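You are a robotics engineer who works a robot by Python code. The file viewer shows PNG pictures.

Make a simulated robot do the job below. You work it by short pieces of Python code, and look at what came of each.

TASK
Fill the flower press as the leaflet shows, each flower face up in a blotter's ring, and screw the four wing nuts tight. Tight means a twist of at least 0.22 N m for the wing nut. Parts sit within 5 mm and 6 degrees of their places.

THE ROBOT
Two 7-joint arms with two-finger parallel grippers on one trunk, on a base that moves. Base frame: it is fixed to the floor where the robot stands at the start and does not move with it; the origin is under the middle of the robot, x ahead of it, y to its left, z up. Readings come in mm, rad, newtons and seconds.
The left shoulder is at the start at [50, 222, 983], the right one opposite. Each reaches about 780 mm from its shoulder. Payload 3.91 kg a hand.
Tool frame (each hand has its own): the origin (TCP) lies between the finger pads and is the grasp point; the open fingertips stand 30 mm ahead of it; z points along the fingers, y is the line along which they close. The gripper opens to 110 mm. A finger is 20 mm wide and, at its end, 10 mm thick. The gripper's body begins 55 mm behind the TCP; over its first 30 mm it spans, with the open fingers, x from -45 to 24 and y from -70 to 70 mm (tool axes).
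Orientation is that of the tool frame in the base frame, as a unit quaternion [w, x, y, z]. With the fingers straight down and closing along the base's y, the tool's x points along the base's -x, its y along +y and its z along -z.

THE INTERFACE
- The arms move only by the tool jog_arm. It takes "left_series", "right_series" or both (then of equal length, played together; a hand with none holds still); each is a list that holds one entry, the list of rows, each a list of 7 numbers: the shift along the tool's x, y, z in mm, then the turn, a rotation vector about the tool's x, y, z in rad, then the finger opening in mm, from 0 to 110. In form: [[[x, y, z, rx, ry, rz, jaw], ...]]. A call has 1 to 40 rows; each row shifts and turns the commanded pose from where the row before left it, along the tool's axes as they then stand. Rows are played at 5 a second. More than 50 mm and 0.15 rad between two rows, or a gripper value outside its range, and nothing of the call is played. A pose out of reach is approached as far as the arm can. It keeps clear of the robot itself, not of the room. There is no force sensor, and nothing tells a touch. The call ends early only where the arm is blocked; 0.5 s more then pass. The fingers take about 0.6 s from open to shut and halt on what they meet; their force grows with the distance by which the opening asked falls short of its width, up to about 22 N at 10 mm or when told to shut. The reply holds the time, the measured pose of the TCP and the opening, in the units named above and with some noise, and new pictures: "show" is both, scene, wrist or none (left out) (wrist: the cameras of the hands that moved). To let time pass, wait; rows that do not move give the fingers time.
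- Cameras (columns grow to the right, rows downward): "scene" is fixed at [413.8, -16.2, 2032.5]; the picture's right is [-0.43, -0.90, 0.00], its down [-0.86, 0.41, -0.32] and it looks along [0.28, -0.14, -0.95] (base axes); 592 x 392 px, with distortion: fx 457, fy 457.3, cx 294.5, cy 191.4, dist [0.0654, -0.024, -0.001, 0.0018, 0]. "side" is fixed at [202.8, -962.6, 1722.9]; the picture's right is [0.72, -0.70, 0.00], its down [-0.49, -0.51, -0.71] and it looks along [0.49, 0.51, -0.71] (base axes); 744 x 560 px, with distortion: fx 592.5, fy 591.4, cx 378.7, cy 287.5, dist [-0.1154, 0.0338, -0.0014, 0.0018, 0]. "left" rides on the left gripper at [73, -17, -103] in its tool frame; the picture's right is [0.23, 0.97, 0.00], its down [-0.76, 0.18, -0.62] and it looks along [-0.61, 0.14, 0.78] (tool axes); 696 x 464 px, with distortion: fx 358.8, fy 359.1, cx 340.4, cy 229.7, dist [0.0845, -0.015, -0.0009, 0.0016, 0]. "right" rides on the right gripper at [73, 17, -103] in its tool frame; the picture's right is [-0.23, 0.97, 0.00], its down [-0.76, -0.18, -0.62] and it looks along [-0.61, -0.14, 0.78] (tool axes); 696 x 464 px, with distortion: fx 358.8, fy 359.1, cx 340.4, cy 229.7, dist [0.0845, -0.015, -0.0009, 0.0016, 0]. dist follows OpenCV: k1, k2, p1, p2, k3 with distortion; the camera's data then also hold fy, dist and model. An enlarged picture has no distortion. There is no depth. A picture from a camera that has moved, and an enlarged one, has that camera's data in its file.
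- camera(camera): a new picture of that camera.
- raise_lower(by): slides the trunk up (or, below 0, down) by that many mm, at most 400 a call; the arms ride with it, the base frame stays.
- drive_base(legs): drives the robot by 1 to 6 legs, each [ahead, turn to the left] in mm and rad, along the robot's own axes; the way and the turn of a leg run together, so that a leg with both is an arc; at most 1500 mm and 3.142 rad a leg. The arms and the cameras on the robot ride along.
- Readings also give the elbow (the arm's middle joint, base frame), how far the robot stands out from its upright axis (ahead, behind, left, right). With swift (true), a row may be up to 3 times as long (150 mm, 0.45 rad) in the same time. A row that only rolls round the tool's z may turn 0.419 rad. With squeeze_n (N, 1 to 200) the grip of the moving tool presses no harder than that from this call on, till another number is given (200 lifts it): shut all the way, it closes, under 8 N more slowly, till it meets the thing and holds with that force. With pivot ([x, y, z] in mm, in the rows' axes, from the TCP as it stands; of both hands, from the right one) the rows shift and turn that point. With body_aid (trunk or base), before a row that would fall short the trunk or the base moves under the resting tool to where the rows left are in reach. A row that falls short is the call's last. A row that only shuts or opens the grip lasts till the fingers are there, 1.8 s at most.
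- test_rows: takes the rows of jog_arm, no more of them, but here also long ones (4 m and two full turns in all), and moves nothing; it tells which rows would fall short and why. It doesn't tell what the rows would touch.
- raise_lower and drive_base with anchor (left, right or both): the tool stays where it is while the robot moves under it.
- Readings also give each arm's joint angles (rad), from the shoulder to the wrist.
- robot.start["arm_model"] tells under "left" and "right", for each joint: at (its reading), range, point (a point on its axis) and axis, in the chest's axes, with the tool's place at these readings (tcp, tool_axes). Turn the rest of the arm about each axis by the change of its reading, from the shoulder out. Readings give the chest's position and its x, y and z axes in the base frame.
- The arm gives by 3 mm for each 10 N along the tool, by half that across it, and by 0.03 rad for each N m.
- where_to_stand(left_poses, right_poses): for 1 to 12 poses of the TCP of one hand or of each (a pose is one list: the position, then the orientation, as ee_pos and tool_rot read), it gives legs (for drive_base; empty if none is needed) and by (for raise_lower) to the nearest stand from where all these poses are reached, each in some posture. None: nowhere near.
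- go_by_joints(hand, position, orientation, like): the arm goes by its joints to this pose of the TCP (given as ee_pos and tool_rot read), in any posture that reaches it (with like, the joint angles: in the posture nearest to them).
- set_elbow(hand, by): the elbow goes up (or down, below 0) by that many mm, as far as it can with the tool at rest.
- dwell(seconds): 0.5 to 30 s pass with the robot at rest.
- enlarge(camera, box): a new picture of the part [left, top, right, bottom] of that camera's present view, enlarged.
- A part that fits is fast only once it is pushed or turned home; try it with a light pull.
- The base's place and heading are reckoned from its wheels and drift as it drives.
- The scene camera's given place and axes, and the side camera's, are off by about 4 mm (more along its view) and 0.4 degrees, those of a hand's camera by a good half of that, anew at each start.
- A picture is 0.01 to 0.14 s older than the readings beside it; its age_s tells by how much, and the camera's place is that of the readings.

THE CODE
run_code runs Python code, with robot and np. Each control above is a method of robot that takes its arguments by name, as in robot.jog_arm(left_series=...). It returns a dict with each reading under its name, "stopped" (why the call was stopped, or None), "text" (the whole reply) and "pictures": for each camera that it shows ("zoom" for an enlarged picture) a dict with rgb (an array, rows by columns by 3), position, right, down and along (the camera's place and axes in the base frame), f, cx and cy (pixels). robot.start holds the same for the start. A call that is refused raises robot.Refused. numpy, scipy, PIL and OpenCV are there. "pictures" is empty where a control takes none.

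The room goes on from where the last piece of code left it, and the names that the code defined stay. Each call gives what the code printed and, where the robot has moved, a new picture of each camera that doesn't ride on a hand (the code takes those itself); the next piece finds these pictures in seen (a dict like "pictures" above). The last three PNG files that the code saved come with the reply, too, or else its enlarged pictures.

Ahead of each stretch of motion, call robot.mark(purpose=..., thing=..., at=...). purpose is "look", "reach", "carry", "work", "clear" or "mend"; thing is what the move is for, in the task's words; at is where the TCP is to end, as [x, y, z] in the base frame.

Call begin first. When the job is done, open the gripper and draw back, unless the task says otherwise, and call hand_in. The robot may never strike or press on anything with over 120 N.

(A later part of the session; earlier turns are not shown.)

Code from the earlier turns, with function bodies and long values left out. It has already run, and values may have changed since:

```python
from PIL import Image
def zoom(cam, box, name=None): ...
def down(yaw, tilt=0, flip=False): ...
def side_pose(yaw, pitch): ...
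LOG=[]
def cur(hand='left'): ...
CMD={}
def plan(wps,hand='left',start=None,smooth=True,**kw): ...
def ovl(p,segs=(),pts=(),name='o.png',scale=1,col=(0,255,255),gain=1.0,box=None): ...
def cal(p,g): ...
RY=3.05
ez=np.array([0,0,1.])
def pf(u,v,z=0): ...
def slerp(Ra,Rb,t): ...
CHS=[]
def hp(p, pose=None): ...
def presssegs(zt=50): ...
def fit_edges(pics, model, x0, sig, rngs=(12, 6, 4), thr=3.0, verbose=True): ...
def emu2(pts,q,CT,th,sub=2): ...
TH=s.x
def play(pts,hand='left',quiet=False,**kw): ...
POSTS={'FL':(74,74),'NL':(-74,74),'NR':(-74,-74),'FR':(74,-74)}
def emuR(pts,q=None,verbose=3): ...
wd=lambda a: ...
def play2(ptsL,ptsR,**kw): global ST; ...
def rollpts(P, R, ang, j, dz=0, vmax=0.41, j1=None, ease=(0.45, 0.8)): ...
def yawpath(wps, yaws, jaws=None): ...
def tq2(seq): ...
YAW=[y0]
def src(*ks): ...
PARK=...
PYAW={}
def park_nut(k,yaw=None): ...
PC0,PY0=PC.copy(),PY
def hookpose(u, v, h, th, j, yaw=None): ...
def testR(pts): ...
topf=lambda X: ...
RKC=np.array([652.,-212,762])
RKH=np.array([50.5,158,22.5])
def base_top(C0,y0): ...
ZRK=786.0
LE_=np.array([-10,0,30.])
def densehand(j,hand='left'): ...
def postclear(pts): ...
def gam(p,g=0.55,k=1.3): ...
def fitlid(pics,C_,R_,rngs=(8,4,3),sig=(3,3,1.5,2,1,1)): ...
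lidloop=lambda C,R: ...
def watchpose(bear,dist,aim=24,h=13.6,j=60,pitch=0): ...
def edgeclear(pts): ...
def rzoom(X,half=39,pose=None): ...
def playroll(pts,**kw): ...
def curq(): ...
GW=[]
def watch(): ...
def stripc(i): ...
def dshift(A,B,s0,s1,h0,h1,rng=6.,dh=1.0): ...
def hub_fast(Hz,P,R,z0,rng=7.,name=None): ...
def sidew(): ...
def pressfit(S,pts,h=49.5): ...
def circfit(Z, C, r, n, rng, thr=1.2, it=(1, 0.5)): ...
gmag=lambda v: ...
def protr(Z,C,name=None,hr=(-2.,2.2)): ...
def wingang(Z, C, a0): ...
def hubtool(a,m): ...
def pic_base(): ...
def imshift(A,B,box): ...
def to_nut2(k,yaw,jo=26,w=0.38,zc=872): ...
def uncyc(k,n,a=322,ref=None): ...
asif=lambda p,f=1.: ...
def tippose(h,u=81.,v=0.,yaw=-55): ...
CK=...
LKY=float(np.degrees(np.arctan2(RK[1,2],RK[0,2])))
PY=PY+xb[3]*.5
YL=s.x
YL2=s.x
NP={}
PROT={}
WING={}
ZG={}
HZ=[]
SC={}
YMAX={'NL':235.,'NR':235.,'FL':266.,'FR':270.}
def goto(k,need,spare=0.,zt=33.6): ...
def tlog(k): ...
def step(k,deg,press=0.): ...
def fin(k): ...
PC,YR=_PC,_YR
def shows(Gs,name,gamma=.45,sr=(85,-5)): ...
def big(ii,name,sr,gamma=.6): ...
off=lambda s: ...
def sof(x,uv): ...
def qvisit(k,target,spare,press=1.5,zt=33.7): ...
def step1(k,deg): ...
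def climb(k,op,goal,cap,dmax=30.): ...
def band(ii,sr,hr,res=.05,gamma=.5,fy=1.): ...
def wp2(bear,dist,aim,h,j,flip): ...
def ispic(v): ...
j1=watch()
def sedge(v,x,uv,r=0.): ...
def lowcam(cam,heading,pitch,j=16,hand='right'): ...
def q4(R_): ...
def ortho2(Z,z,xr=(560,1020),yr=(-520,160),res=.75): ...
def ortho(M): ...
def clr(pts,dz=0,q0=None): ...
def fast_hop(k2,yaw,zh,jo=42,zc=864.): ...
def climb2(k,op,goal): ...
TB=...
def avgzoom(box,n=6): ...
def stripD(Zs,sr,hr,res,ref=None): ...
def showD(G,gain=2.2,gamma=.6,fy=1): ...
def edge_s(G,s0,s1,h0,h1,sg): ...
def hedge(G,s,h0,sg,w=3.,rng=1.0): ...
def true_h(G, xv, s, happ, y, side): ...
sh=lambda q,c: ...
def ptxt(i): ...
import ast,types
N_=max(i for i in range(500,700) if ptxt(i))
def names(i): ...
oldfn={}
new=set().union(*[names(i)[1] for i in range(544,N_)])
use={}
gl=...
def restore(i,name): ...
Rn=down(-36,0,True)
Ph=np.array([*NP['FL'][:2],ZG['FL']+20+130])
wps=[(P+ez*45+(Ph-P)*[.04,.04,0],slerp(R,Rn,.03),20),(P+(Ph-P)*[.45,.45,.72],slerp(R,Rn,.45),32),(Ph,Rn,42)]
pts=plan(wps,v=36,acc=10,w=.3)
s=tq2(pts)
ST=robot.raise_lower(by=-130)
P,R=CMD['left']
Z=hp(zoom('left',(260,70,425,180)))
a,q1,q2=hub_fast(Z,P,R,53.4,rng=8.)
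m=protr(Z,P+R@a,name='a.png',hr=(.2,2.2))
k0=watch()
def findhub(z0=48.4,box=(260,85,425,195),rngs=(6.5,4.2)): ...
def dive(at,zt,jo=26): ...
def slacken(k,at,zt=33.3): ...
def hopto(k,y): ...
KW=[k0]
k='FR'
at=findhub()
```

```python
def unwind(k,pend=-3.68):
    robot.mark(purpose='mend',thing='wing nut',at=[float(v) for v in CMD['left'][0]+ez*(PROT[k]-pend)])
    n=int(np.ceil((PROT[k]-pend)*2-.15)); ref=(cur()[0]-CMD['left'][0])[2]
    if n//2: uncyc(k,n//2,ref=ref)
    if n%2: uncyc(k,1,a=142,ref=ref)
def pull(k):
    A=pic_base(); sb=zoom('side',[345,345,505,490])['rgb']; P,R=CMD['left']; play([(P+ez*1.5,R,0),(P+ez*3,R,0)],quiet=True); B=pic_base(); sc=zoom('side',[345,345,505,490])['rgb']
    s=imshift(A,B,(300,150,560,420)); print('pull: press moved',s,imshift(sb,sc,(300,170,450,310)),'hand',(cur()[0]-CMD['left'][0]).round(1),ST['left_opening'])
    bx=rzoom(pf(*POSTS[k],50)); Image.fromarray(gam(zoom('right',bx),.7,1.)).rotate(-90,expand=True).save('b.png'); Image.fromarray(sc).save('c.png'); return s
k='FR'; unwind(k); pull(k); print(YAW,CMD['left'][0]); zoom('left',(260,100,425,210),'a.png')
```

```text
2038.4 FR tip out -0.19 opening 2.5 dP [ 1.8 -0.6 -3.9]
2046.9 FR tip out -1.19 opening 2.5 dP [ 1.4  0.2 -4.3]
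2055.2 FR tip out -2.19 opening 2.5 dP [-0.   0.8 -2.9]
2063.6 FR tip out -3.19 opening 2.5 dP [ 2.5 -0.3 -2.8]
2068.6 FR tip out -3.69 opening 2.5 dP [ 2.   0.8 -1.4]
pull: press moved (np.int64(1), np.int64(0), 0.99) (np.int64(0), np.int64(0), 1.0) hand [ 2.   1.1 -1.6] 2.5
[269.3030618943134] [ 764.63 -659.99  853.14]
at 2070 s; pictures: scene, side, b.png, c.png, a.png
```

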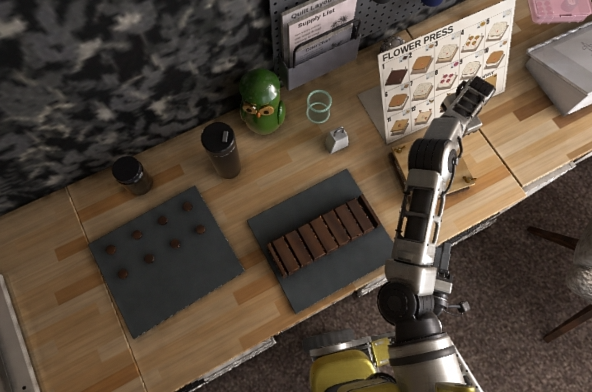

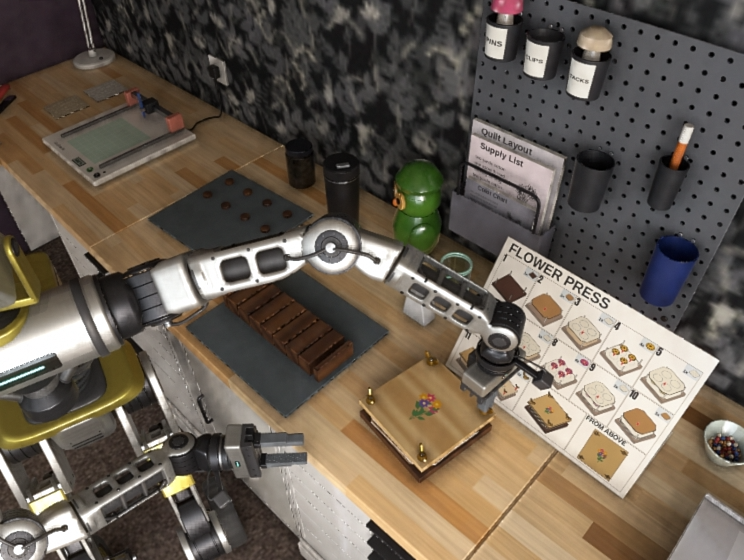

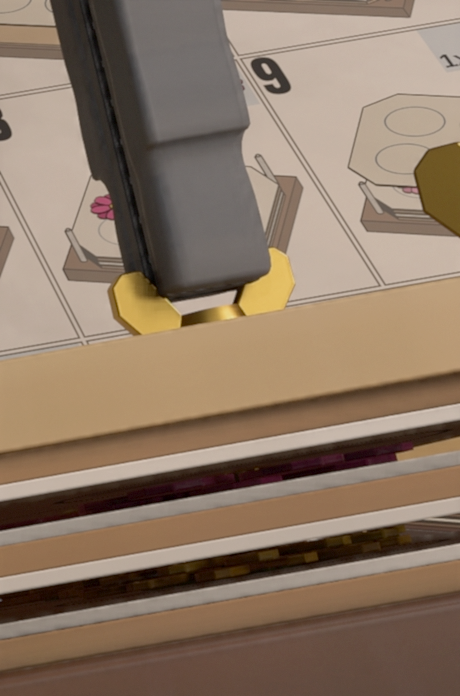

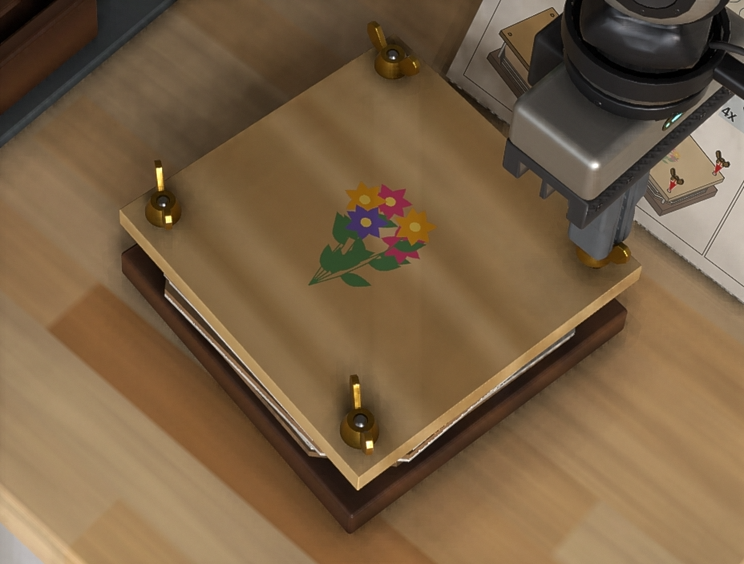

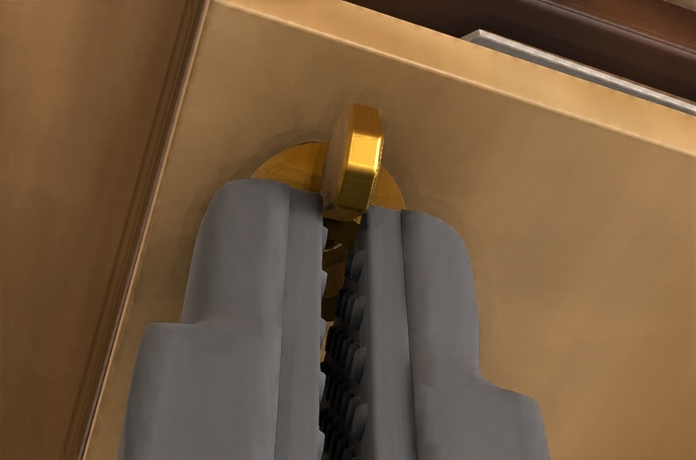

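```python
def park2(k,yaw,zread=786.0):
    PARK[k]=np.array([*PARK[k][:2],795.]); park_nut(k,yaw); P,R=CMD['left']; d=cur()[0][2]-zread; assert 0<d<14,d
    play([(P-ez*d*.55,R,0),(P-ez*d*.9,R,0),(P-ez*d,R,0)],quiet=True); PARK[k]=CMD['left'][0].copy(); print('parked',PARK[k].round(1),cur()[0].round(1))
park2('FR',262.)
zoom('side',[340,320,460,410],'b.png')
k='NR'; to_nut2(k,WING[k]-180,jo=42,zc=878); at=findhub(50.4); zoom('side',[340,320,460,410],'c.png')
```

```text
11 every row is in reach
t=2072.4 P [ 736.1 -449.4  791.6] dP [ 1.1  0.6 -3.4] dR [ 0.31 -0.18  0.3 ] jaw 2.5 q [ 0.13  2.13 -1.2   1.78  2.27 -0.6   2.64] elb [ 659. -297. 1212.] chest z 1070.2
parked [ 735.  -450.   789.4] [ 736.9 -449.2  787. ]
14 every row is in reach
   2076.6 NR yaw 55 hub [ 0.9 -0.2 52.9] 1.21 0.012 dP [ 0.7 -0.2 -3.1] q7 -0.358
at 2077 s; pictures: scene, side, b.png, c.png
```

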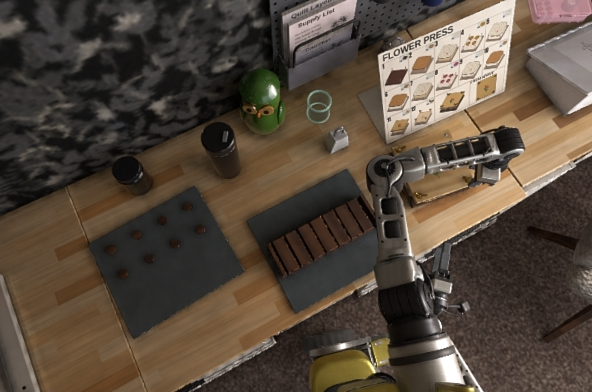

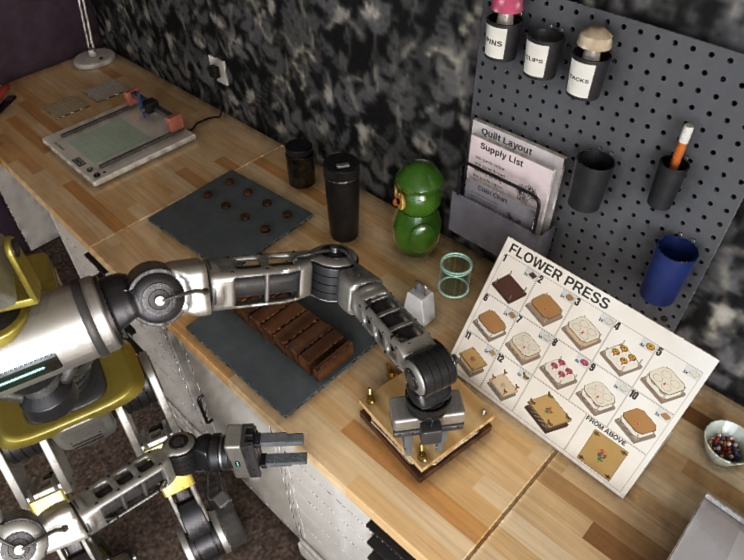

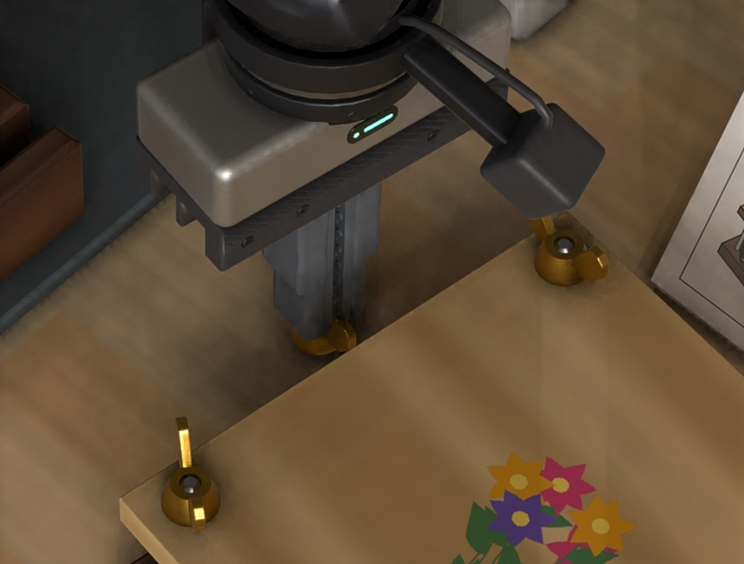

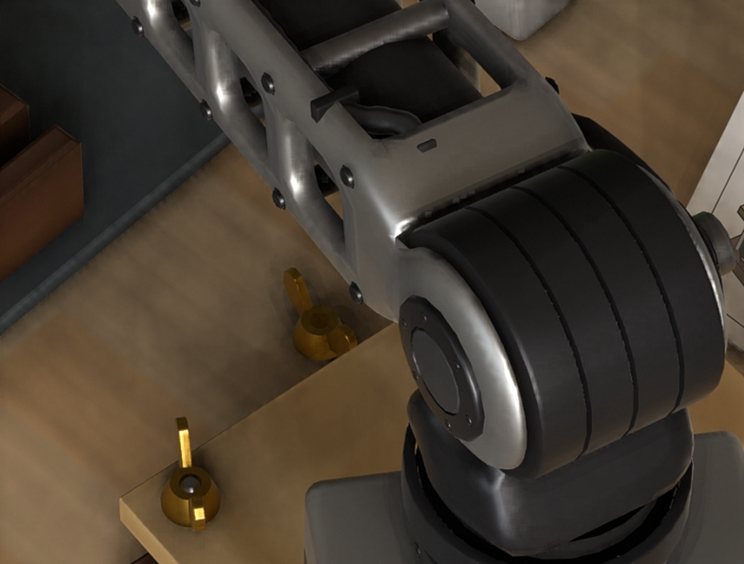

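```python
slacken(k,at); unwind(k); s=pull(k); zoom('left',(260,100,425,210),'a.png')
```

```text
2080.3 NR back 181 p 0.23 opening 2.5 dP [ 1.7  1.1 -2. ] q7 2.768
2088.3 NR tip out -0.77 opening 2.5 dP [ 0.8 -0.3 -1.7]
2096.5 NR tip out -1.77 opening 2.5 dP [ 0.4 -1.6 -2.9]
2104.5 NR tip out -2.77 opening 2.5 dP [ 1.2  0.3 -3.3]
2112.8 NR tip out -3.77 opening 2.5 dP [ 2.2  0.6 -2.6]
pull: press moved (np.int64(0), np.int64(-1), 0.99) (np.int64(1), np.int64(-4), 0.99) hand [ 2.2  0.7 -1.6] 2.5
at 2114 s; pictures: scene, side, b.png, c.png, a.png
```

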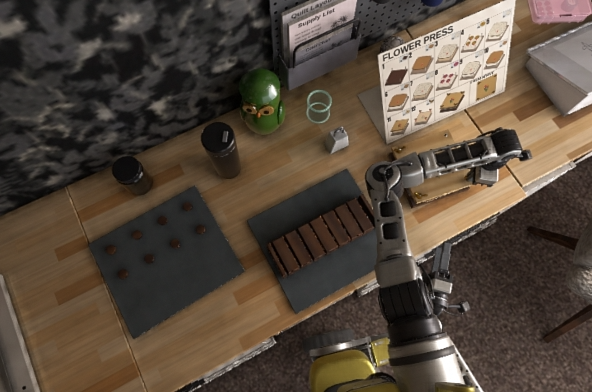

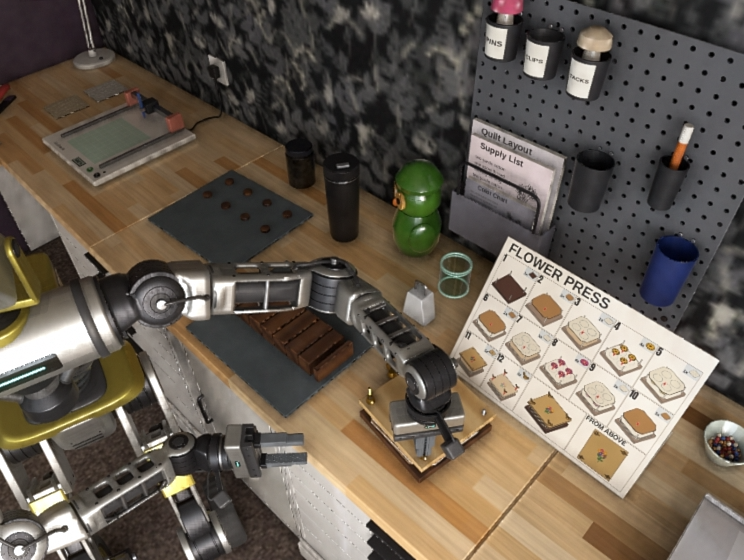

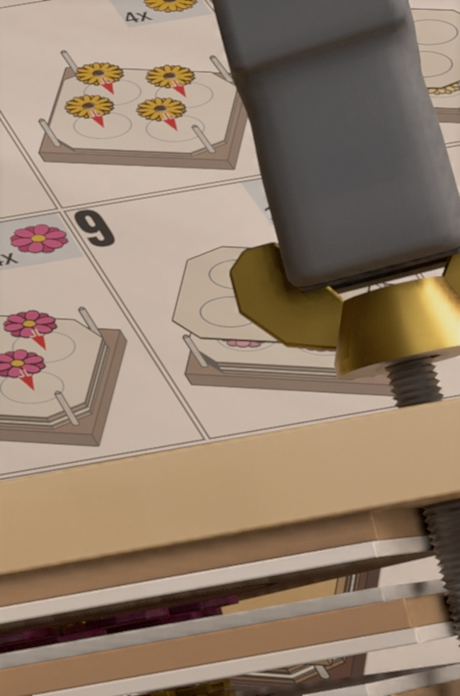

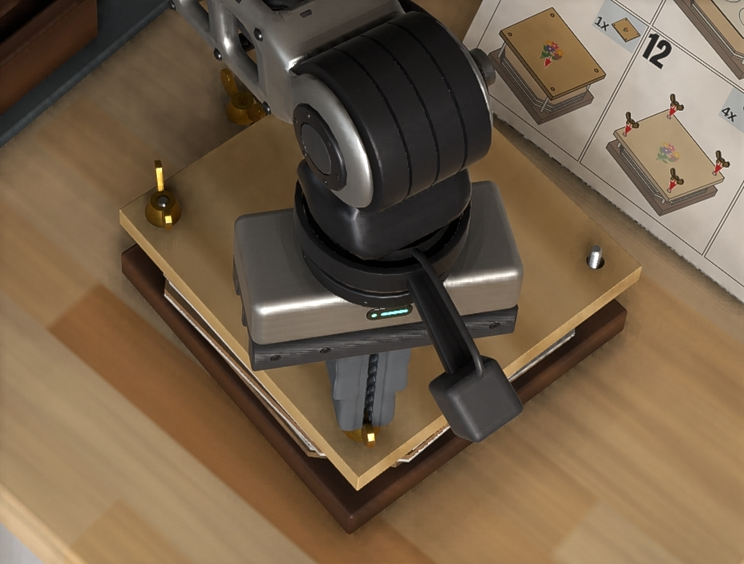

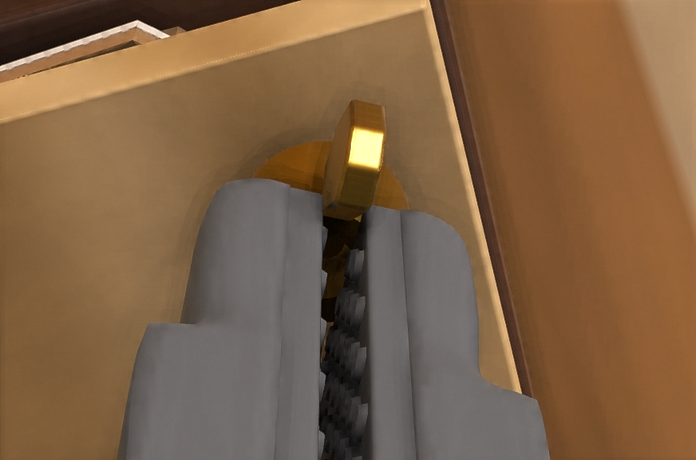

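```python
def park_nut(k,yaw=None):
    P,R=CMD['left']; y0=YAW[0]; yaw=y0-12 if yaw is None else yaw; Pk=PARK[k]; d=(Pk-P)*[1,1,0]; L=np.linalg.norm(d); e=d/L
    z=lambda q,h:np.array([q[0],q[1],h]); far=L>100
    wps=[z(P,P[2]+12),z(P+e*4,874)]+([z(P+e*L*.35,892),z(P+e*L*.75,890),z(Pk-e*6,862)] if far else [z(P+e*L*.25,880),z(P+e*L*.6,877),z(Pk-e*6,856)])+[z(Pk,818),Pk]
    pts=plan(yawpath(wps,[y0,y0,(2*y0+yaw)/3,(y0+2*yaw)/3,yaw,yaw,yaw]),v=40,acc=10)
    s=tq2(pts); print(len(pts),s); assert 'every' in s
    robot.mark(purpose='mend',thing='wing nut',at=[float(v) for v in Pk-ez*6])
    play(pts); YAW[0]=yaw; PYAW[k]=yaw
park2('NR',238.)
k='NL'; to_nut2(k,WING[k]-180,jo=42,zc=872); at=findhub(50.4); slacken(k,at); unwind(k); s=pull(k)
```

```text
11 every row is in reach
t=2116.4 P [ 641.8 -435.3  793.2] dP [ 0.8 -0.3 -1.8] dR [-0.2  -0.11  0.05] jaw 2.5 q [-0.86  0.75  1.    2.15  1.13 -1.8   2.65] elb [ 643. -152.  925.] chest z 1067.6
parked [ 641.  -435.   787.8] [ 641.8 -435.8  786.2]
13 every row is in reach
   2120.5 NL yaw 56 hub [ 1.1 -2.3 53.8] 1.99 0.011 dP [ 2.2 -0.9 -1.2] q7 -0.337
2124.3 NL back 180 p -0.27 opening 2.4 dP [ 1.6 -1.5 -1.3] q7 2.768
2132.4 NL tip out -1.27 opening 2.4 dP [ 1.4  0.5 -1.1]
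2140.7 NL tip out -2.27 opening 2.4 dP [ 1.2 -0.9 -0.8]
2149.1 NL tip out -3.27 opening 2.4 dP [ 1.5 -0.1 -0.3]
2154.0 NL tip out -3.77 opening 2.4 dP [0.3 1.6 0.7]
pull: press moved (np.int64(2), np.int64(0), 0.99) (np.int64(0), np.int64(0), 1.0) hand [1.1 0.2 1.3] 2.4
at 2155 s; pictures: scene, side, b.png, c.png
```

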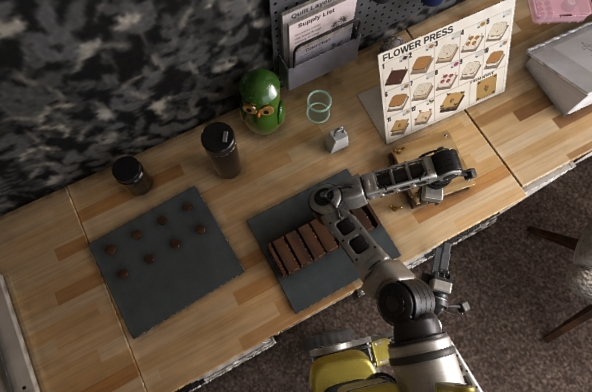

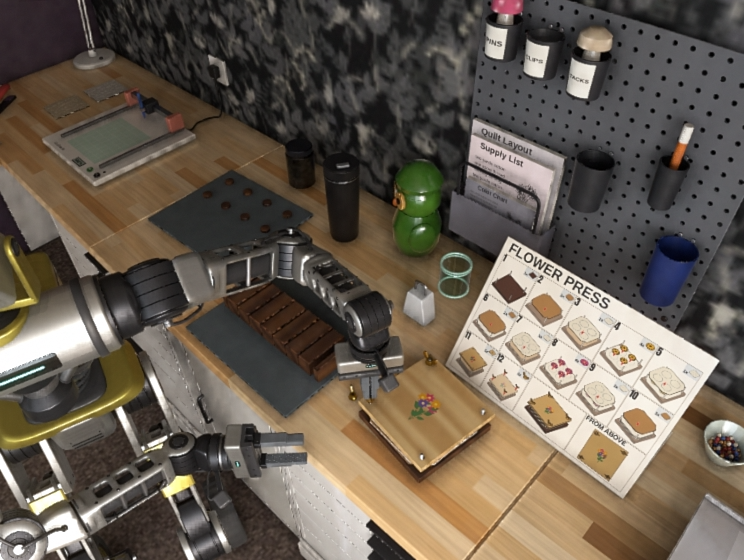

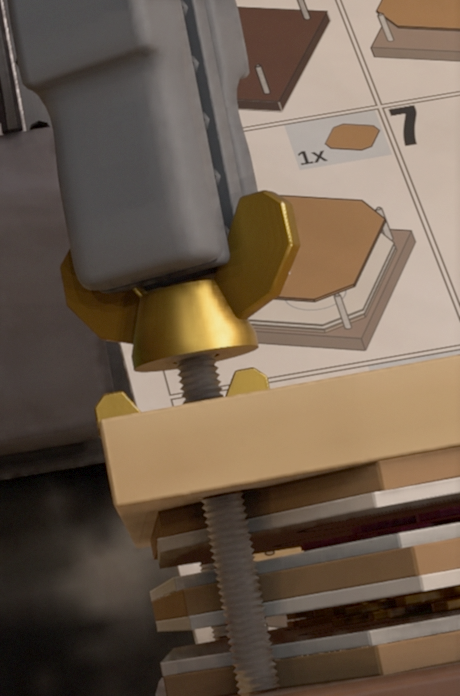

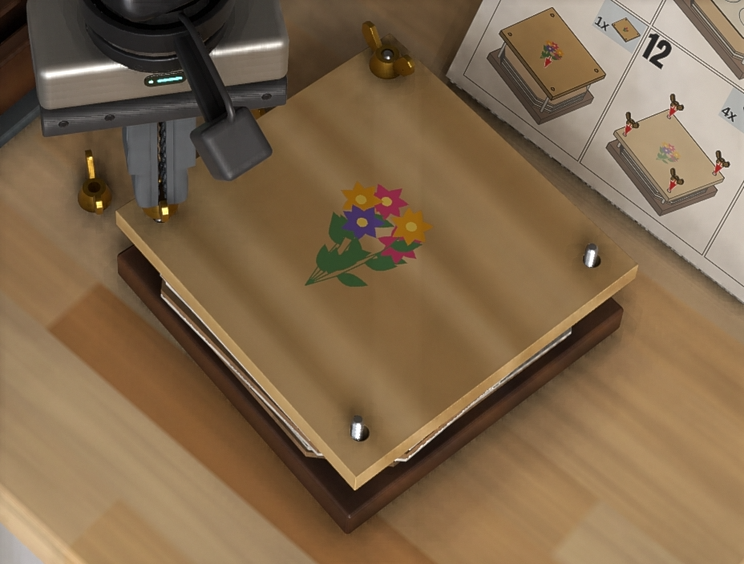

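```python
park2('NL',240.)
k='FL'; NP[k]=NP[k]+[-1.5,1.2,0]; ZG[k]-=1.5; to_nut2(k,WING[k]-180,jo=42,zc=872); at=findhub(50.4); slacken(k,at); unwind(k,-3.6); s=pull(k)
```

```text
8 every row is in reach
t=2156.8 P [ 688.6 -443.9  795.4] dP [ 0.6 -0.9  0.4] dR [ 0.16 -0.04  0.  ] jaw 2.4 q [-0.86  0.8   1.05  1.98  1.14 -1.78  2.56] elb [ 653. -160.  935.] chest z 1068.6
parked [ 688.  -443.   785.6] [ 688.7 -443.2  785. ]
12 every row is in reach
   2160.7 FL yaw 85 hub [ 3.4 -0.7 53.3] 2.04 0.011 dP [ 2.  -0.6  0.8] q7 -0.335
2164.5 FL back 180 p -0.17 opening 2.4 dP [ 0.8 -1.6  1.1] q7 2.745
2172.8 FL tip out -1.17 opening 2.4 dP [1.5 0.6 1.4]
2180.9 FL tip out -2.17 opening 2.4 dP [2.1 0.7 0.8]
2189.1 FL tip out -3.17 opening 2.4 dP [2.  0.1 0.5]
2193.9 FL tip out -3.67 opening 2.4 dP [1.9 0.  0.4]
pull: press moved (np.int64(1), np.int64(1), 0.99) (np.int64(0), np.int64(0), 1.0) hand [ 0.5 -0.9  0.2] 2.4
at 2195 s; pictures: scene, side, b.png, c.png
```

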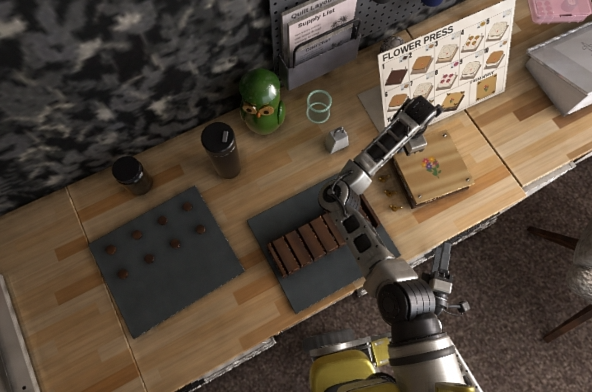

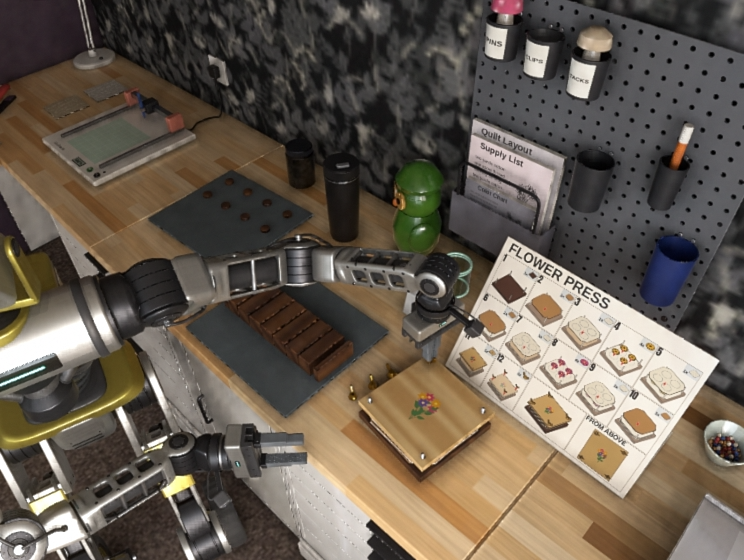

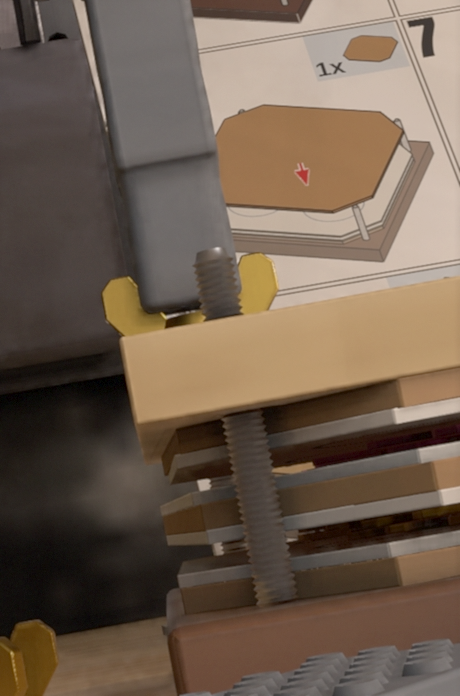

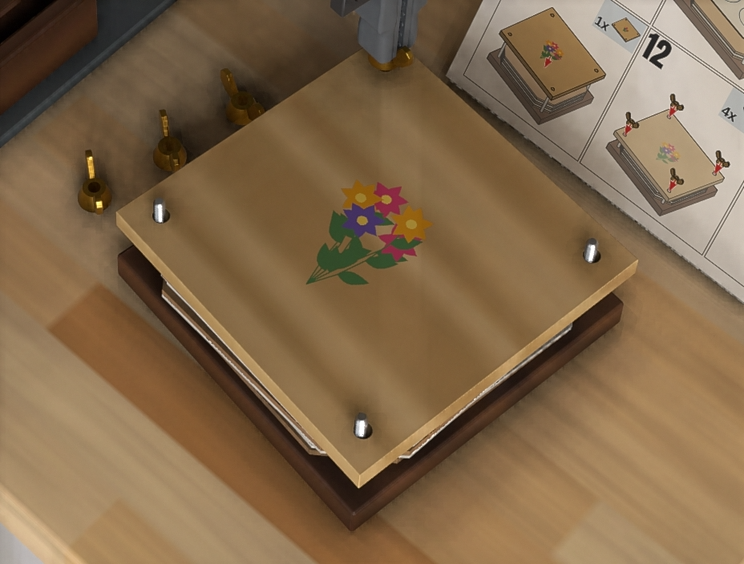

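```python
park2('FL',262.)
S=cal(zoom('side',[345,345,505,490]),'side'); Image.fromarray(S['rgb']).save('a.png')
Cs_=cal(zoom('scene',[385,120,495,215]),'scene')
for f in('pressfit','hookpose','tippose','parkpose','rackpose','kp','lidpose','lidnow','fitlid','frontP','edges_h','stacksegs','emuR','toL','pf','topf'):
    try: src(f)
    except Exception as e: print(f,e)
print(LE_,RKC,RKH,RY,ZRK,CK,LKY,YL,YL2)
```

```text
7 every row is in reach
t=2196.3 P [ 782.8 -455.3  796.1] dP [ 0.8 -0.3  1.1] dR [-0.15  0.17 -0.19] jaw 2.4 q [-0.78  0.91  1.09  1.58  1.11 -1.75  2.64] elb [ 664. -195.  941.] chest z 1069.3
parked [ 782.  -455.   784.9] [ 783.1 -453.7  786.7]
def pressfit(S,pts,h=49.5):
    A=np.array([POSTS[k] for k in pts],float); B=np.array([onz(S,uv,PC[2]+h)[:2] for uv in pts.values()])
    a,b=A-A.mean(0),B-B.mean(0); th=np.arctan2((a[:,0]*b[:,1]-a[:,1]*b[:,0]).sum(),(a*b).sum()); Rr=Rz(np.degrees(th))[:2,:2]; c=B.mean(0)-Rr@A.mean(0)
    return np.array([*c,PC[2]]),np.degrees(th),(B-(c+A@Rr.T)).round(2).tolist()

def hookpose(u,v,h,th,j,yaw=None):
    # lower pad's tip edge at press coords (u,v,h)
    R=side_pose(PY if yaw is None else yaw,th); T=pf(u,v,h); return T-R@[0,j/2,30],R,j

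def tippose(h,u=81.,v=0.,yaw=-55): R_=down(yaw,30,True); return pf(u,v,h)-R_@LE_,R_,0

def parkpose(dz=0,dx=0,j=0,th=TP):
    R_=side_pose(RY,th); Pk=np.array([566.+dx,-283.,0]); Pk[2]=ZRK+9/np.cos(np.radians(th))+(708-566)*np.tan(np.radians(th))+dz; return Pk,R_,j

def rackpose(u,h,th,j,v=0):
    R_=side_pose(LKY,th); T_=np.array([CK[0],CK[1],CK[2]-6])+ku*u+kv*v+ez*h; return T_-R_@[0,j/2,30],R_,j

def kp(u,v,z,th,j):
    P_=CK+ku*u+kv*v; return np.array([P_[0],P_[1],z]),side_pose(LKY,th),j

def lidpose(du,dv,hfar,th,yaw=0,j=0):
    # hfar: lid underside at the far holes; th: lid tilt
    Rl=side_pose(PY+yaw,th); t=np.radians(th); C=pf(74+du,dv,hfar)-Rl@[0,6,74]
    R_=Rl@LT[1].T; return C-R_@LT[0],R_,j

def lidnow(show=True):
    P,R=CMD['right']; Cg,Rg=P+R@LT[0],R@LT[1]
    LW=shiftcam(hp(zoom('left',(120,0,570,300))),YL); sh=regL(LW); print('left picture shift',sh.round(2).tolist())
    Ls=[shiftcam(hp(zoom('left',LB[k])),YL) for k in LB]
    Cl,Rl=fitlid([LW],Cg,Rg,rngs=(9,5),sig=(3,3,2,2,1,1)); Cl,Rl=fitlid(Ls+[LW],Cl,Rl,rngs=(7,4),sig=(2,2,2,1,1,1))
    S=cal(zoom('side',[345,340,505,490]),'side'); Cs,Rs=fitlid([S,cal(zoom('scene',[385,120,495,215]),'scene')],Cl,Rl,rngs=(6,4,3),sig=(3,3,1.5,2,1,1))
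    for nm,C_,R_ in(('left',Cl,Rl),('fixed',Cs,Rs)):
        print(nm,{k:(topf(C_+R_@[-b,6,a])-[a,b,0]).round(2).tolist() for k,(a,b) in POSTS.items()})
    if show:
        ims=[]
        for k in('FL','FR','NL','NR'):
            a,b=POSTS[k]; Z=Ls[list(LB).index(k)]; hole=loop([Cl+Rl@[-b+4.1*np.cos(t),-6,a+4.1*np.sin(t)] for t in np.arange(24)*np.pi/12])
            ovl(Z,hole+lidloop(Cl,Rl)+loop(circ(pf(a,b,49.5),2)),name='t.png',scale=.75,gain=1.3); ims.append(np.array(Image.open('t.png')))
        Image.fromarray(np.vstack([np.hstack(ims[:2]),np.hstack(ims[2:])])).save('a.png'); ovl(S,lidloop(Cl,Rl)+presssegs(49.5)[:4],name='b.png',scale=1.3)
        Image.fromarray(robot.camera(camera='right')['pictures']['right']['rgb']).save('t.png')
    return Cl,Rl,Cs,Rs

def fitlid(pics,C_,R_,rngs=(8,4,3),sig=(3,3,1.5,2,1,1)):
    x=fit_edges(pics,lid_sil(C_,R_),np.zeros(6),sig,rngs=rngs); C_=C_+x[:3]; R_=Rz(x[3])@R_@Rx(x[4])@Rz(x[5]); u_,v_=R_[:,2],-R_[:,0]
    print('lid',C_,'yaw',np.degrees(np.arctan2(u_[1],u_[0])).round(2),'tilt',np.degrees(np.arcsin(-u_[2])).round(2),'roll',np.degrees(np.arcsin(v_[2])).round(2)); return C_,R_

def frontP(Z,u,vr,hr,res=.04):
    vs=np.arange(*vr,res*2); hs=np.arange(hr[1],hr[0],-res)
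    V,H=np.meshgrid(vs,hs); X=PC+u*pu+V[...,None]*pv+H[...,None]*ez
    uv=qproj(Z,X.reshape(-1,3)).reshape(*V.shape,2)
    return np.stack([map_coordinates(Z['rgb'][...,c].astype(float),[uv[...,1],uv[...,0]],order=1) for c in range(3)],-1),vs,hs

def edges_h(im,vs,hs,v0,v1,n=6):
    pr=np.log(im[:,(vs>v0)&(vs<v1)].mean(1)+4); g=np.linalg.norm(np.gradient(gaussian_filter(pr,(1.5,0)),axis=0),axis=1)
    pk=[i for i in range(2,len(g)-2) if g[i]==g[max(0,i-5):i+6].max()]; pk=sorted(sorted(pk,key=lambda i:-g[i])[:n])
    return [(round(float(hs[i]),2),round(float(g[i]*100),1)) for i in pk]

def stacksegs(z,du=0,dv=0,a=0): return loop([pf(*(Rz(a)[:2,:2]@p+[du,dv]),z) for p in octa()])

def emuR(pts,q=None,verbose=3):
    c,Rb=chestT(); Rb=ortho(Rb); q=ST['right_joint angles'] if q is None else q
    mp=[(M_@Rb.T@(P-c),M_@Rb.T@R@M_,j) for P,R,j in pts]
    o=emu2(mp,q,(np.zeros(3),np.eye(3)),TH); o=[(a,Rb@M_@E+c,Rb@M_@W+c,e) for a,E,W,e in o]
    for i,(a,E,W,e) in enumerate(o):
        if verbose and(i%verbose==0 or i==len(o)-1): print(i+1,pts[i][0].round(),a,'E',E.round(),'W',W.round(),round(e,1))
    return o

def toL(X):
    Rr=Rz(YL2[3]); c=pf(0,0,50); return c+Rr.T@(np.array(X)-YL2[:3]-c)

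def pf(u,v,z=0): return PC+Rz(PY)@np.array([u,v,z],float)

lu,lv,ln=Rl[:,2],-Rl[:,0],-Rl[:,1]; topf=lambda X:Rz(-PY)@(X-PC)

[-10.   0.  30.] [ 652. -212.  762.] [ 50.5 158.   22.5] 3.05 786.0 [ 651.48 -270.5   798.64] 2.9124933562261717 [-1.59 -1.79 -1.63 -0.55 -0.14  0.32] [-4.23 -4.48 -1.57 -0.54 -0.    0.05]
at 2197 s; pictures: scene, side, a.png
```

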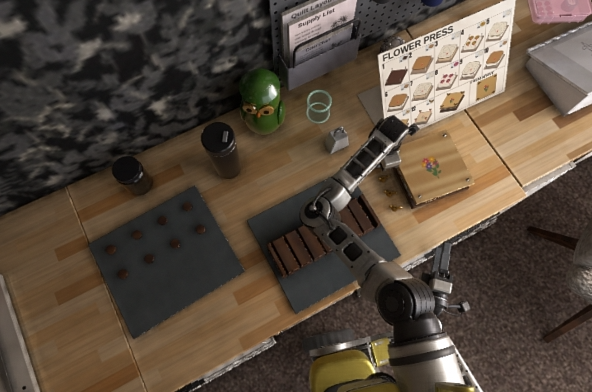

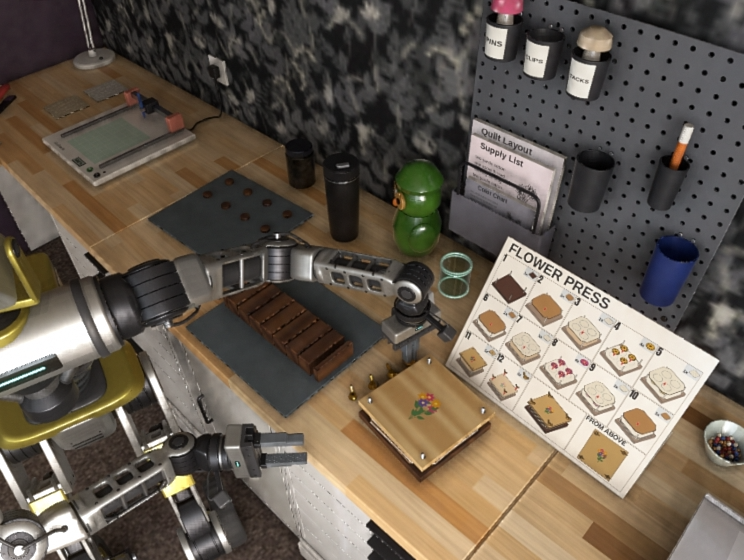

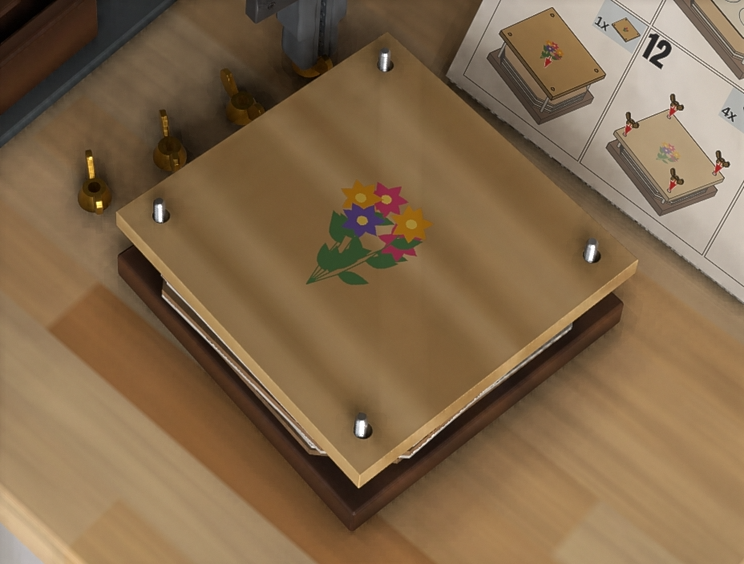

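```python
PF8=pressfit(S,dict(NL=(159,202),FL=(384,52),FR=(592,242),NR=(361,417))); print(PF8,PC,PY)
xb=fit_edges([S],base_top(PF8[0],PF8[1]),[0,0,0,0],(3,3,.01,1.5),rngs=(6,4,3))
Cl,Rl=fitlid([S,Cs_],PF8[0]+ez*33.4,side_pose(PF8[1],0),sig=(3,3,1,2,.5,.5))
PCb,PYb=PC.copy(),PY
PC=PF8[0]+xb[:3]*.7; PY=PF8[1]+xb[3]*.6; pu=wd(PY); pv=wd(PY+90); SC.clear(); print(PC,PY,'from start',PC-PC0,PY-PY0,'lid',topf(Cl))
ovl(S,presssegs(49.5)+lidloop(Cl,Rl),name='a.png',scale=1.3)
print(ST['right_joint angles'],CMD['right'][0],cur('right')[0],ST['robot x, y, heading'])
for h,(P_,R_),r in LOG:
    if h=='right' and 1400<r['time_s']<1730: print(r['time_s'],P_.round(),np.round(r['right_joint angles'],2),np.round(r['right_elbow']),r['robot x, y, heading'],r['chest position'][2])
```

```text
(array([ 697.13, -581.08,  758.2 ]), np.float64(-5.350246916163029), [[0.11, -0.02], [-0.08, 0.11], [0.19, -0.1], [-0.22, 0.01]]) [ 698.07 -584.43  758.2 ] -5.70685423101889
fit [ 0.91  0.62  0.   -0.06] n [60] med 0.03
fit [ 1.4  -0.61 -1.37  0.13  0.08  0.14] n [183, 189] med 0.6
lid [ 698.53 -581.69  790.23] yaw -5.22 tilt -0.08 roll 0.14
[ 697.77 -580.64  758.2 ] -5.3884705669962365 from start [12.49 15.09  0.  ] 4.401529433003763 lid [ 0.86 -0.97 32.03]
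[0.639, -0.286, -1.833, 1.328, 2.119, 0.719, -2.951] [ 460.82 -469.7   791.2 ] [ 461.4 -469.   790.2] [193.6, -154.2, -1.78]
1473.7 [ 583. -581.  821.] [ 1.09  0.24 -1.57  1.28 -0.56 -0.16  0.17] [ 118. -560.  934.] [194.4, -151.3, -1.032] 1070.4
1474.6 [ 584. -581.  824.] [ 1.1   0.24 -1.58  1.29 -0.55 -0.16  0.17] [ 120. -564.  938.] [194.4, -151.3, -1.032] 1070.4
1475.9 [ 595. -583.  824.] [ 1.1   0.2  -1.57  1.23 -0.55 -0.14  0.17] [ 130. -558.  938.] [194.4, -151.3, -1.032] 1070.4
1482.0 [ 608. -584.  807.] [ 0.86  0.09 -1.22  1.07 -0.79  0.03  0.04] [ 141. -513.  884.] [194.4, -151.3, -1.032] 1070.4
1487.5 [ 607. -584.  819.] [ 0.77  0.05 -1.04  1.08 -0.85  0.11 -0.06] [ 141. -497.  862.] [194.4, -151.3, -1.032] 1070.4
1489.5 [ 607. -584.  848.] [ 0.86  0.12 -1.18  1.17 -0.78  0.01  0.03] [ 134. -519.  884.] [194.4, -151.3, -1.032] 1070.4
1500.0 [ 562. -283.  814.] [ 0.79 -0.01 -1.75  1.69 -0.67 -0.71 -0.08] [ 157. -478.  858.] [194.4, -151.3, -1.032] 1069.3
1506.5 [ 563. -283.  814.] [ 0.78 -0.01 -1.75  1.69 -0.68 -0.71 -0.08] [ 157. -478.  858.] [194.4, -151.3, -1.032] 1069.3
1514.6 [ 595. -585.  807.] [ 1.18  0.18 -1.69  1.2  -0.31 -0.14  0.05] [ 142. -563.  954.] [194.4, -151.3, -1.032] 1070.9
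1517.3 [ 614. -588.  814.] [ 1.04  0.11 -1.47  1.08 -0.46 -0.05 -0.02] [ 148. -541.  923.] [194.4, -151.3, -1.032] 1070.9
1520.2 [ 610. -587.  804.] [ 0.99  0.1  -1.41  1.06 -0.5  -0.02 -0.05] [ 148. -534.  911.] [194.4, -151.3, -1.032] 1070.9
1526.0 [ 606. -587.  832.] [ 0.77  0.06 -1.03  1.09 -0.66  0.12 -0.25] [ 138. -498.  866.] [194.4, -151.3, -1.032] 1070.9
1531.4 [ 524. -748.  828.] [ 0.72  0.11 -0.69  0.98 -0.71  0.06 -0.36] [ 118. -501.  860.] [194.4, -151.3, -1.032] 1070.8
1620.2 [ 607. -586.  834.] [ 0.86  0.1  -1.18  1.13 -0.57  0.02 -0.19] [ 136. -518.  883.] [194.4, -151.3, -1.032] 1070.8
1624.1 [ 610. -587.  820.] [ 1.03  0.13 -1.44  1.11 -0.44 -0.06 -0.06] [ 146. -543.  917.] [194.4, -151.3, -1.032] 1070.8
1632.0 [ 610. -587.  805.] [ 1.    0.11 -1.42  1.08 -0.45 -0.03 -0.08] [ 148. -537.  912.] [194.4, -151.3, -1.032] 1070.8
1643.7 [ 582. -584.  803.] [ 1.22  0.22 -1.74  1.26 -0.22 -0.18  0.02] [ 133. -573.  964.] [194.4, -151.3, -1.032] 1070.8
1645.3 [ 593. -579.  812.] [ 1.28  0.18 -1.79  1.25 -0.25 -0.19  0.11] [ 145. -571.  979.] [194.4, -151.3, -1.032] 1068.5
1646.2 [ 595. -579.  812.] [ 1.28  0.17 -1.79  1.24 -0.25 -0.19  0.12] [ 149. -570.  979.] [194.4, -151.3, -1.032] 1068.5
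1682.0 [ 565. -277.  813.] [ 0.6  -0.01 -1.59  1.68 -0.63 -0.61 -0.33] [ 138. -444.  828.] [194.4, -151.3, -1.032] 1070.3
1690.4 [ 610. -577.  848.] [ 1.    0.15 -1.37  1.22 -0.3  -0.1  -0.26] [ 134. -544.  914.] [194.4, -151.3, -1.032] 1069.8
1699.4 [ 611. -577.  828.] [ 0.94  0.12 -1.31  1.15 -0.35 -0.05 -0.29] [ 139. -530.  898.] [194.4, -151.3, -1.032] 1069.8
1708.1 [ 610. -577.  812.] [ 0.88  0.1  -1.26  1.11 -0.39 -0.01 -0.32] [ 140. -517.  886.] [194.4, -151.3, -1.032] 1069.8
1718.6 [ 592. -575.  810.] [ 0.99  0.19 -1.44  1.23 -0.27 -0.12 -0.24] [ 124. -544.  912.] [194.4, -151.3, -1.032] 1069.8
1721.3 [ 574. -573.  807.] [ 1.01  0.26 -1.48  1.32 -0.25 -0.16 -0.24] [ 109. -553.  912.] [194.4, -151.3, -1.032] 1069.8
1723.4 [ 479. -685.  791.] [ 0.78  0.35 -1.02  0.96 -0.35  0.62 -0.44] [  61. -536.  877.] [194.4, -151.3, -1.032] 1069.8
1725.5 [ 461. -551.  817.] [ 0.18  0.25 -0.77  1.8  -0.6  -0.3  -0.68] [  12. -401.  788.] [194.4, -151.3, -1.032] 1069.8
at 2197 s; pictures: a.png
```

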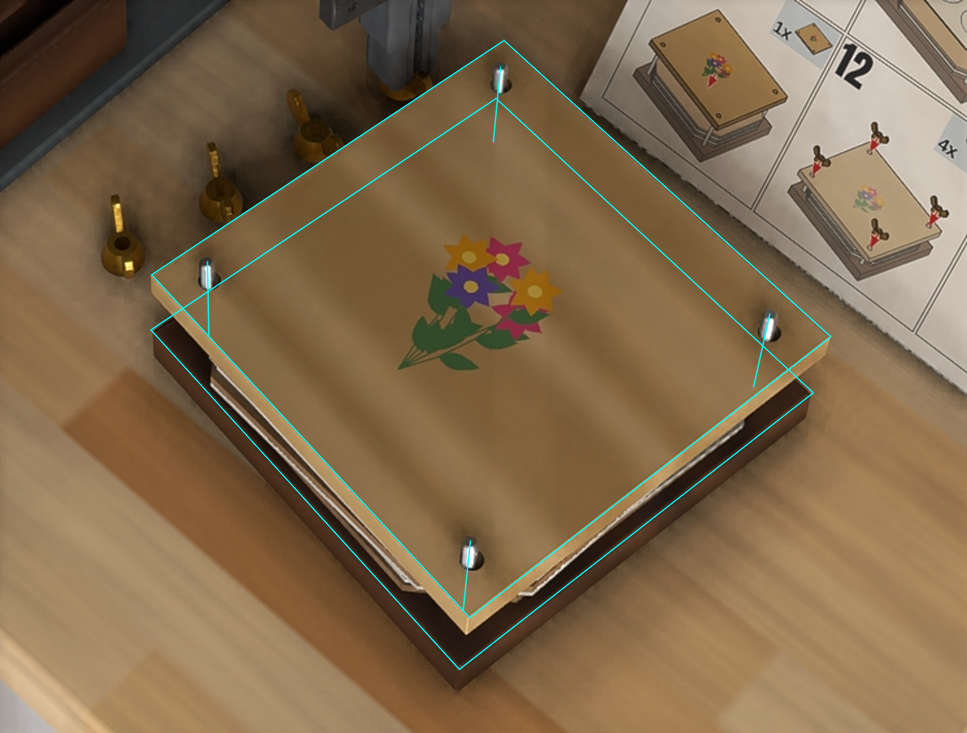

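```python
P,R=CMD['left']; y0=YAW[0]; Pw,Rw,_=tippose(39.4+55); z=lambda q,h:np.array([q[0],q[1],h])
first=[(P,R,18),(P+ez*16,R,20)]; P1=first[-1][0]; d=(Pw-P1)*[1,1,0]
ys=[y0+(-55-y0)*f for f in(.12,.32,.56,.8,1)]; ls=[0,0,6,18,30]
wps=[(w_,down(y_,l_,True),j_) for w_,y_,l_,j_ in zip([z(P1,838),z(P1+d*.12,870),z(P1+d*.45,890),z(P1+d*.82,892),Pw],ys,ls,(20,16,10,4,0))]
ptsL=first+plan(wps,start=first[-1],v=42,w=.38,acc=18); s=tq2(ptsL); print(len(ptsL),s,Pw,postclear(ptsL[4:]))
o=emu2(ptsL,*curq(),TH); print(o[-1][0],o[-1][1],[round(float((p[0]+densehand(p[2])@p[1].T)[:,0].max())) for p in ptsL])
WA=watchpose(-2,366,24,h=42,j=52); ptsR=plan([WA],hand='right',v=12,acc=5); s2=testR(ptsR); print(len(ptsR),s2,edgeclear(ptsR)); o=emuR(ptsR,verbose=2)
assert 'every' in s and 'every' in s2
robot.mark(purpose='mend',thing='lid',at=[float(v) for v in tippose(37)[0]])
r=play2(ptsL,ptsR,swift=True); YAW[0]=-55.
```

```text
19 every row is in reach [ 774.77 -583.05  883.58] 34.8
[-0.81  1.09  1.1   1.74  1.01 -1.38 -2.6 ] [ 683.88 -227.48  978.34] [858, 858, 862, 865, 859, 858, 855, 857, 863, 863, 851, 849, 839, 839, 842, 841, 840, 835, 830]
9 every row is in reach [15.7, 18.7, 22.6, 26.4, 30.3, 34.2, 38.1, 41.1, 42.7]
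1 [ 461. -474.  793.] [ 0.72 -0.3  -1.89  1.33  2.17  0.75 -2.89] E [  32. -354.  855.] W [ 313. -354.  793.] 0.0
3 [ 460. -493.  799.] [ 0.81 -0.29 -1.89  1.31  2.17  0.68 -2.8 ] E [  26. -372.  872.] W [ 306. -381.  799.] 0.0
5 [ 458. -514.  806.] [ 0.85 -0.28 -1.84  1.28  2.11  0.54 -2.71] E [  20. -381.  879.] W [ 297. -413.  806.] 0.0
7 [ 457. -535.  813.] [ 0.86 -0.27 -1.77  1.22  1.96  0.39 -2.58] E [  16. -385.  883.] W [ 290. -445.  813.] 0.0
9 [ 457. -547.  817.] [ 0.87 -0.27 -1.72  1.17  1.8   0.3  -2.43] E [  16. -386.  885.] W [ 286. -464.  817.] 0.0
left 2201.6 [ 776.7 -583.5  883.8] [ 1.93 -0.45  0.22] [-0.18 -0.23 -0.02] 0.1 [-0.85, 1.093, 1.127, 1.738, 1.018, -1.375, -2.599]
right 2201.6 [ 457.9 -546.9  816.4] [ 1.33  0.51 -0.8 ] [-0.09 -0.15 -0.06] 52.3 [0.843, -0.265, -1.693, 1.175, 1.782, 0.279, -2.449]
at 2202 s; pictures: scene, side
```

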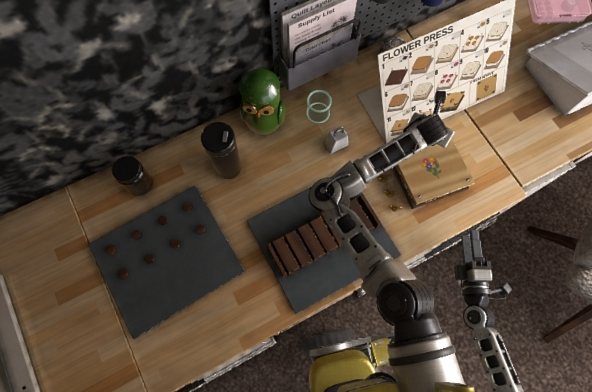

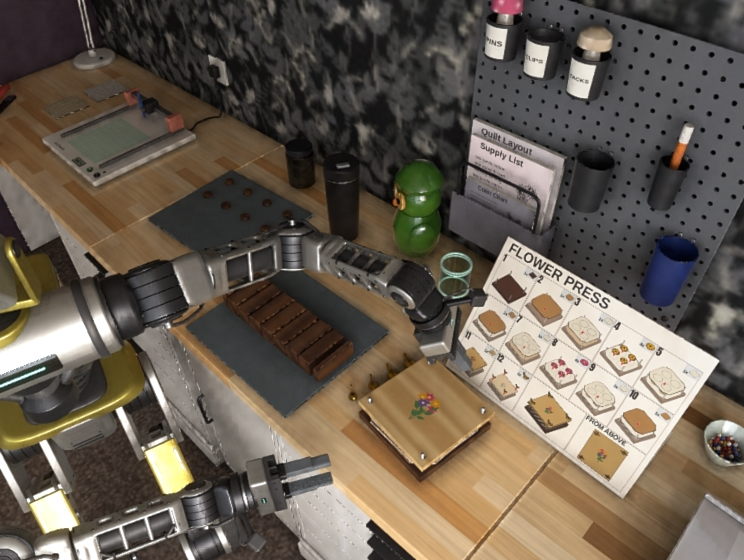

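```python
BC=np.array([193.6,-154.2,0]); DT=43.6; CHS.clear(); CHS.append((np.array(ST['chest position'],float),np.array(ST['chest axes'],float).T))
cR=(*CMD['right'],52); Pa,Ra,_=hookpose(-106,-8,34,7.5,44)
turnR=[asif(cR,f) for f in np.linspace(0,1,13)[1:]]
go=plan([((cR[0]+Pa)/2-pu*10-pv*12+ez*3,slerp(cR[1],Ra,.6),48),(Pa,Ra,44)],hand='right',v=20,acc=8)
later=go+plan([hookpose(-60,-8,36,7.2,20),hookpose(-60,-8,95,2,20)],hand='right',start=go[-1],v=20,acc=8)
pts=turnR+[asif(p) for p in later]; print(testR(pts)); o=emuR(pts,verbose=3)
```

```text
every row is in reach
1 [ 431. -563.  817.] [ 0.84 -0.19 -1.65  1.25  1.93  0.3  -2.61] E [  -4. -382.  872.] W [ 266. -469.  817.] 0.0
4 [ 349. -601.  817.] [ 0.91 -0.   -1.69  1.42  2.13  0.48 -2.74] E [ -62. -389.  881.] W [ 205. -477.  817.] 0.0
7 [ 262. -622.  817.] [ 0.97  0.19 -1.74  1.58  2.22  0.67 -2.75] E [-120. -386.  897.] W [ 144. -474.  817.] 0.0
10 [ 172. -627.  817.] [ 1.01  0.38 -1.8   1.74  2.27  0.86 -2.74] E [-174. -370.  912.] W [  84. -458.  817.] 0.0
13 [ 112. -627.  818.] [ 1.05  0.52 -1.83  1.82  2.28  0.91 -2.71] E [-209. -354.  928.] W [  40. -452.  820.] 0.0
16 [ 131. -674.  821.] [ 1.13  0.47 -1.77  1.63  2.24  0.54 -2.58] E [-200. -372.  945.] W [  25. -516.  837.] 0.0
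19 [ 166. -711.  818.] [ 1.12  0.33 -1.68  1.4   2.1   0.3  -2.44] E [-164. -392.  939.] W [  44. -567.  842.] 0.0
22 [ 185. -732.  811.] [ 1.06  0.23 -1.59  1.24  1.92  0.21 -2.33] E [-135. -397.  922.] W [  62. -590.  835.] 0.0
25 [ 200. -749.  842.] [ 1.02  0.17 -1.43  1.18  1.73  0.15 -2.24] E [-116. -398.  912.] W [  76. -606.  853.] 0.0
27 [ 200. -748.  864.] [ 1.07  0.19 -1.47  1.23  1.91  0.18 -2.36] E [-124. -404.  926.] W [  75. -605.  871.] 0.0
at 2202 s; pictures: scene, side
```

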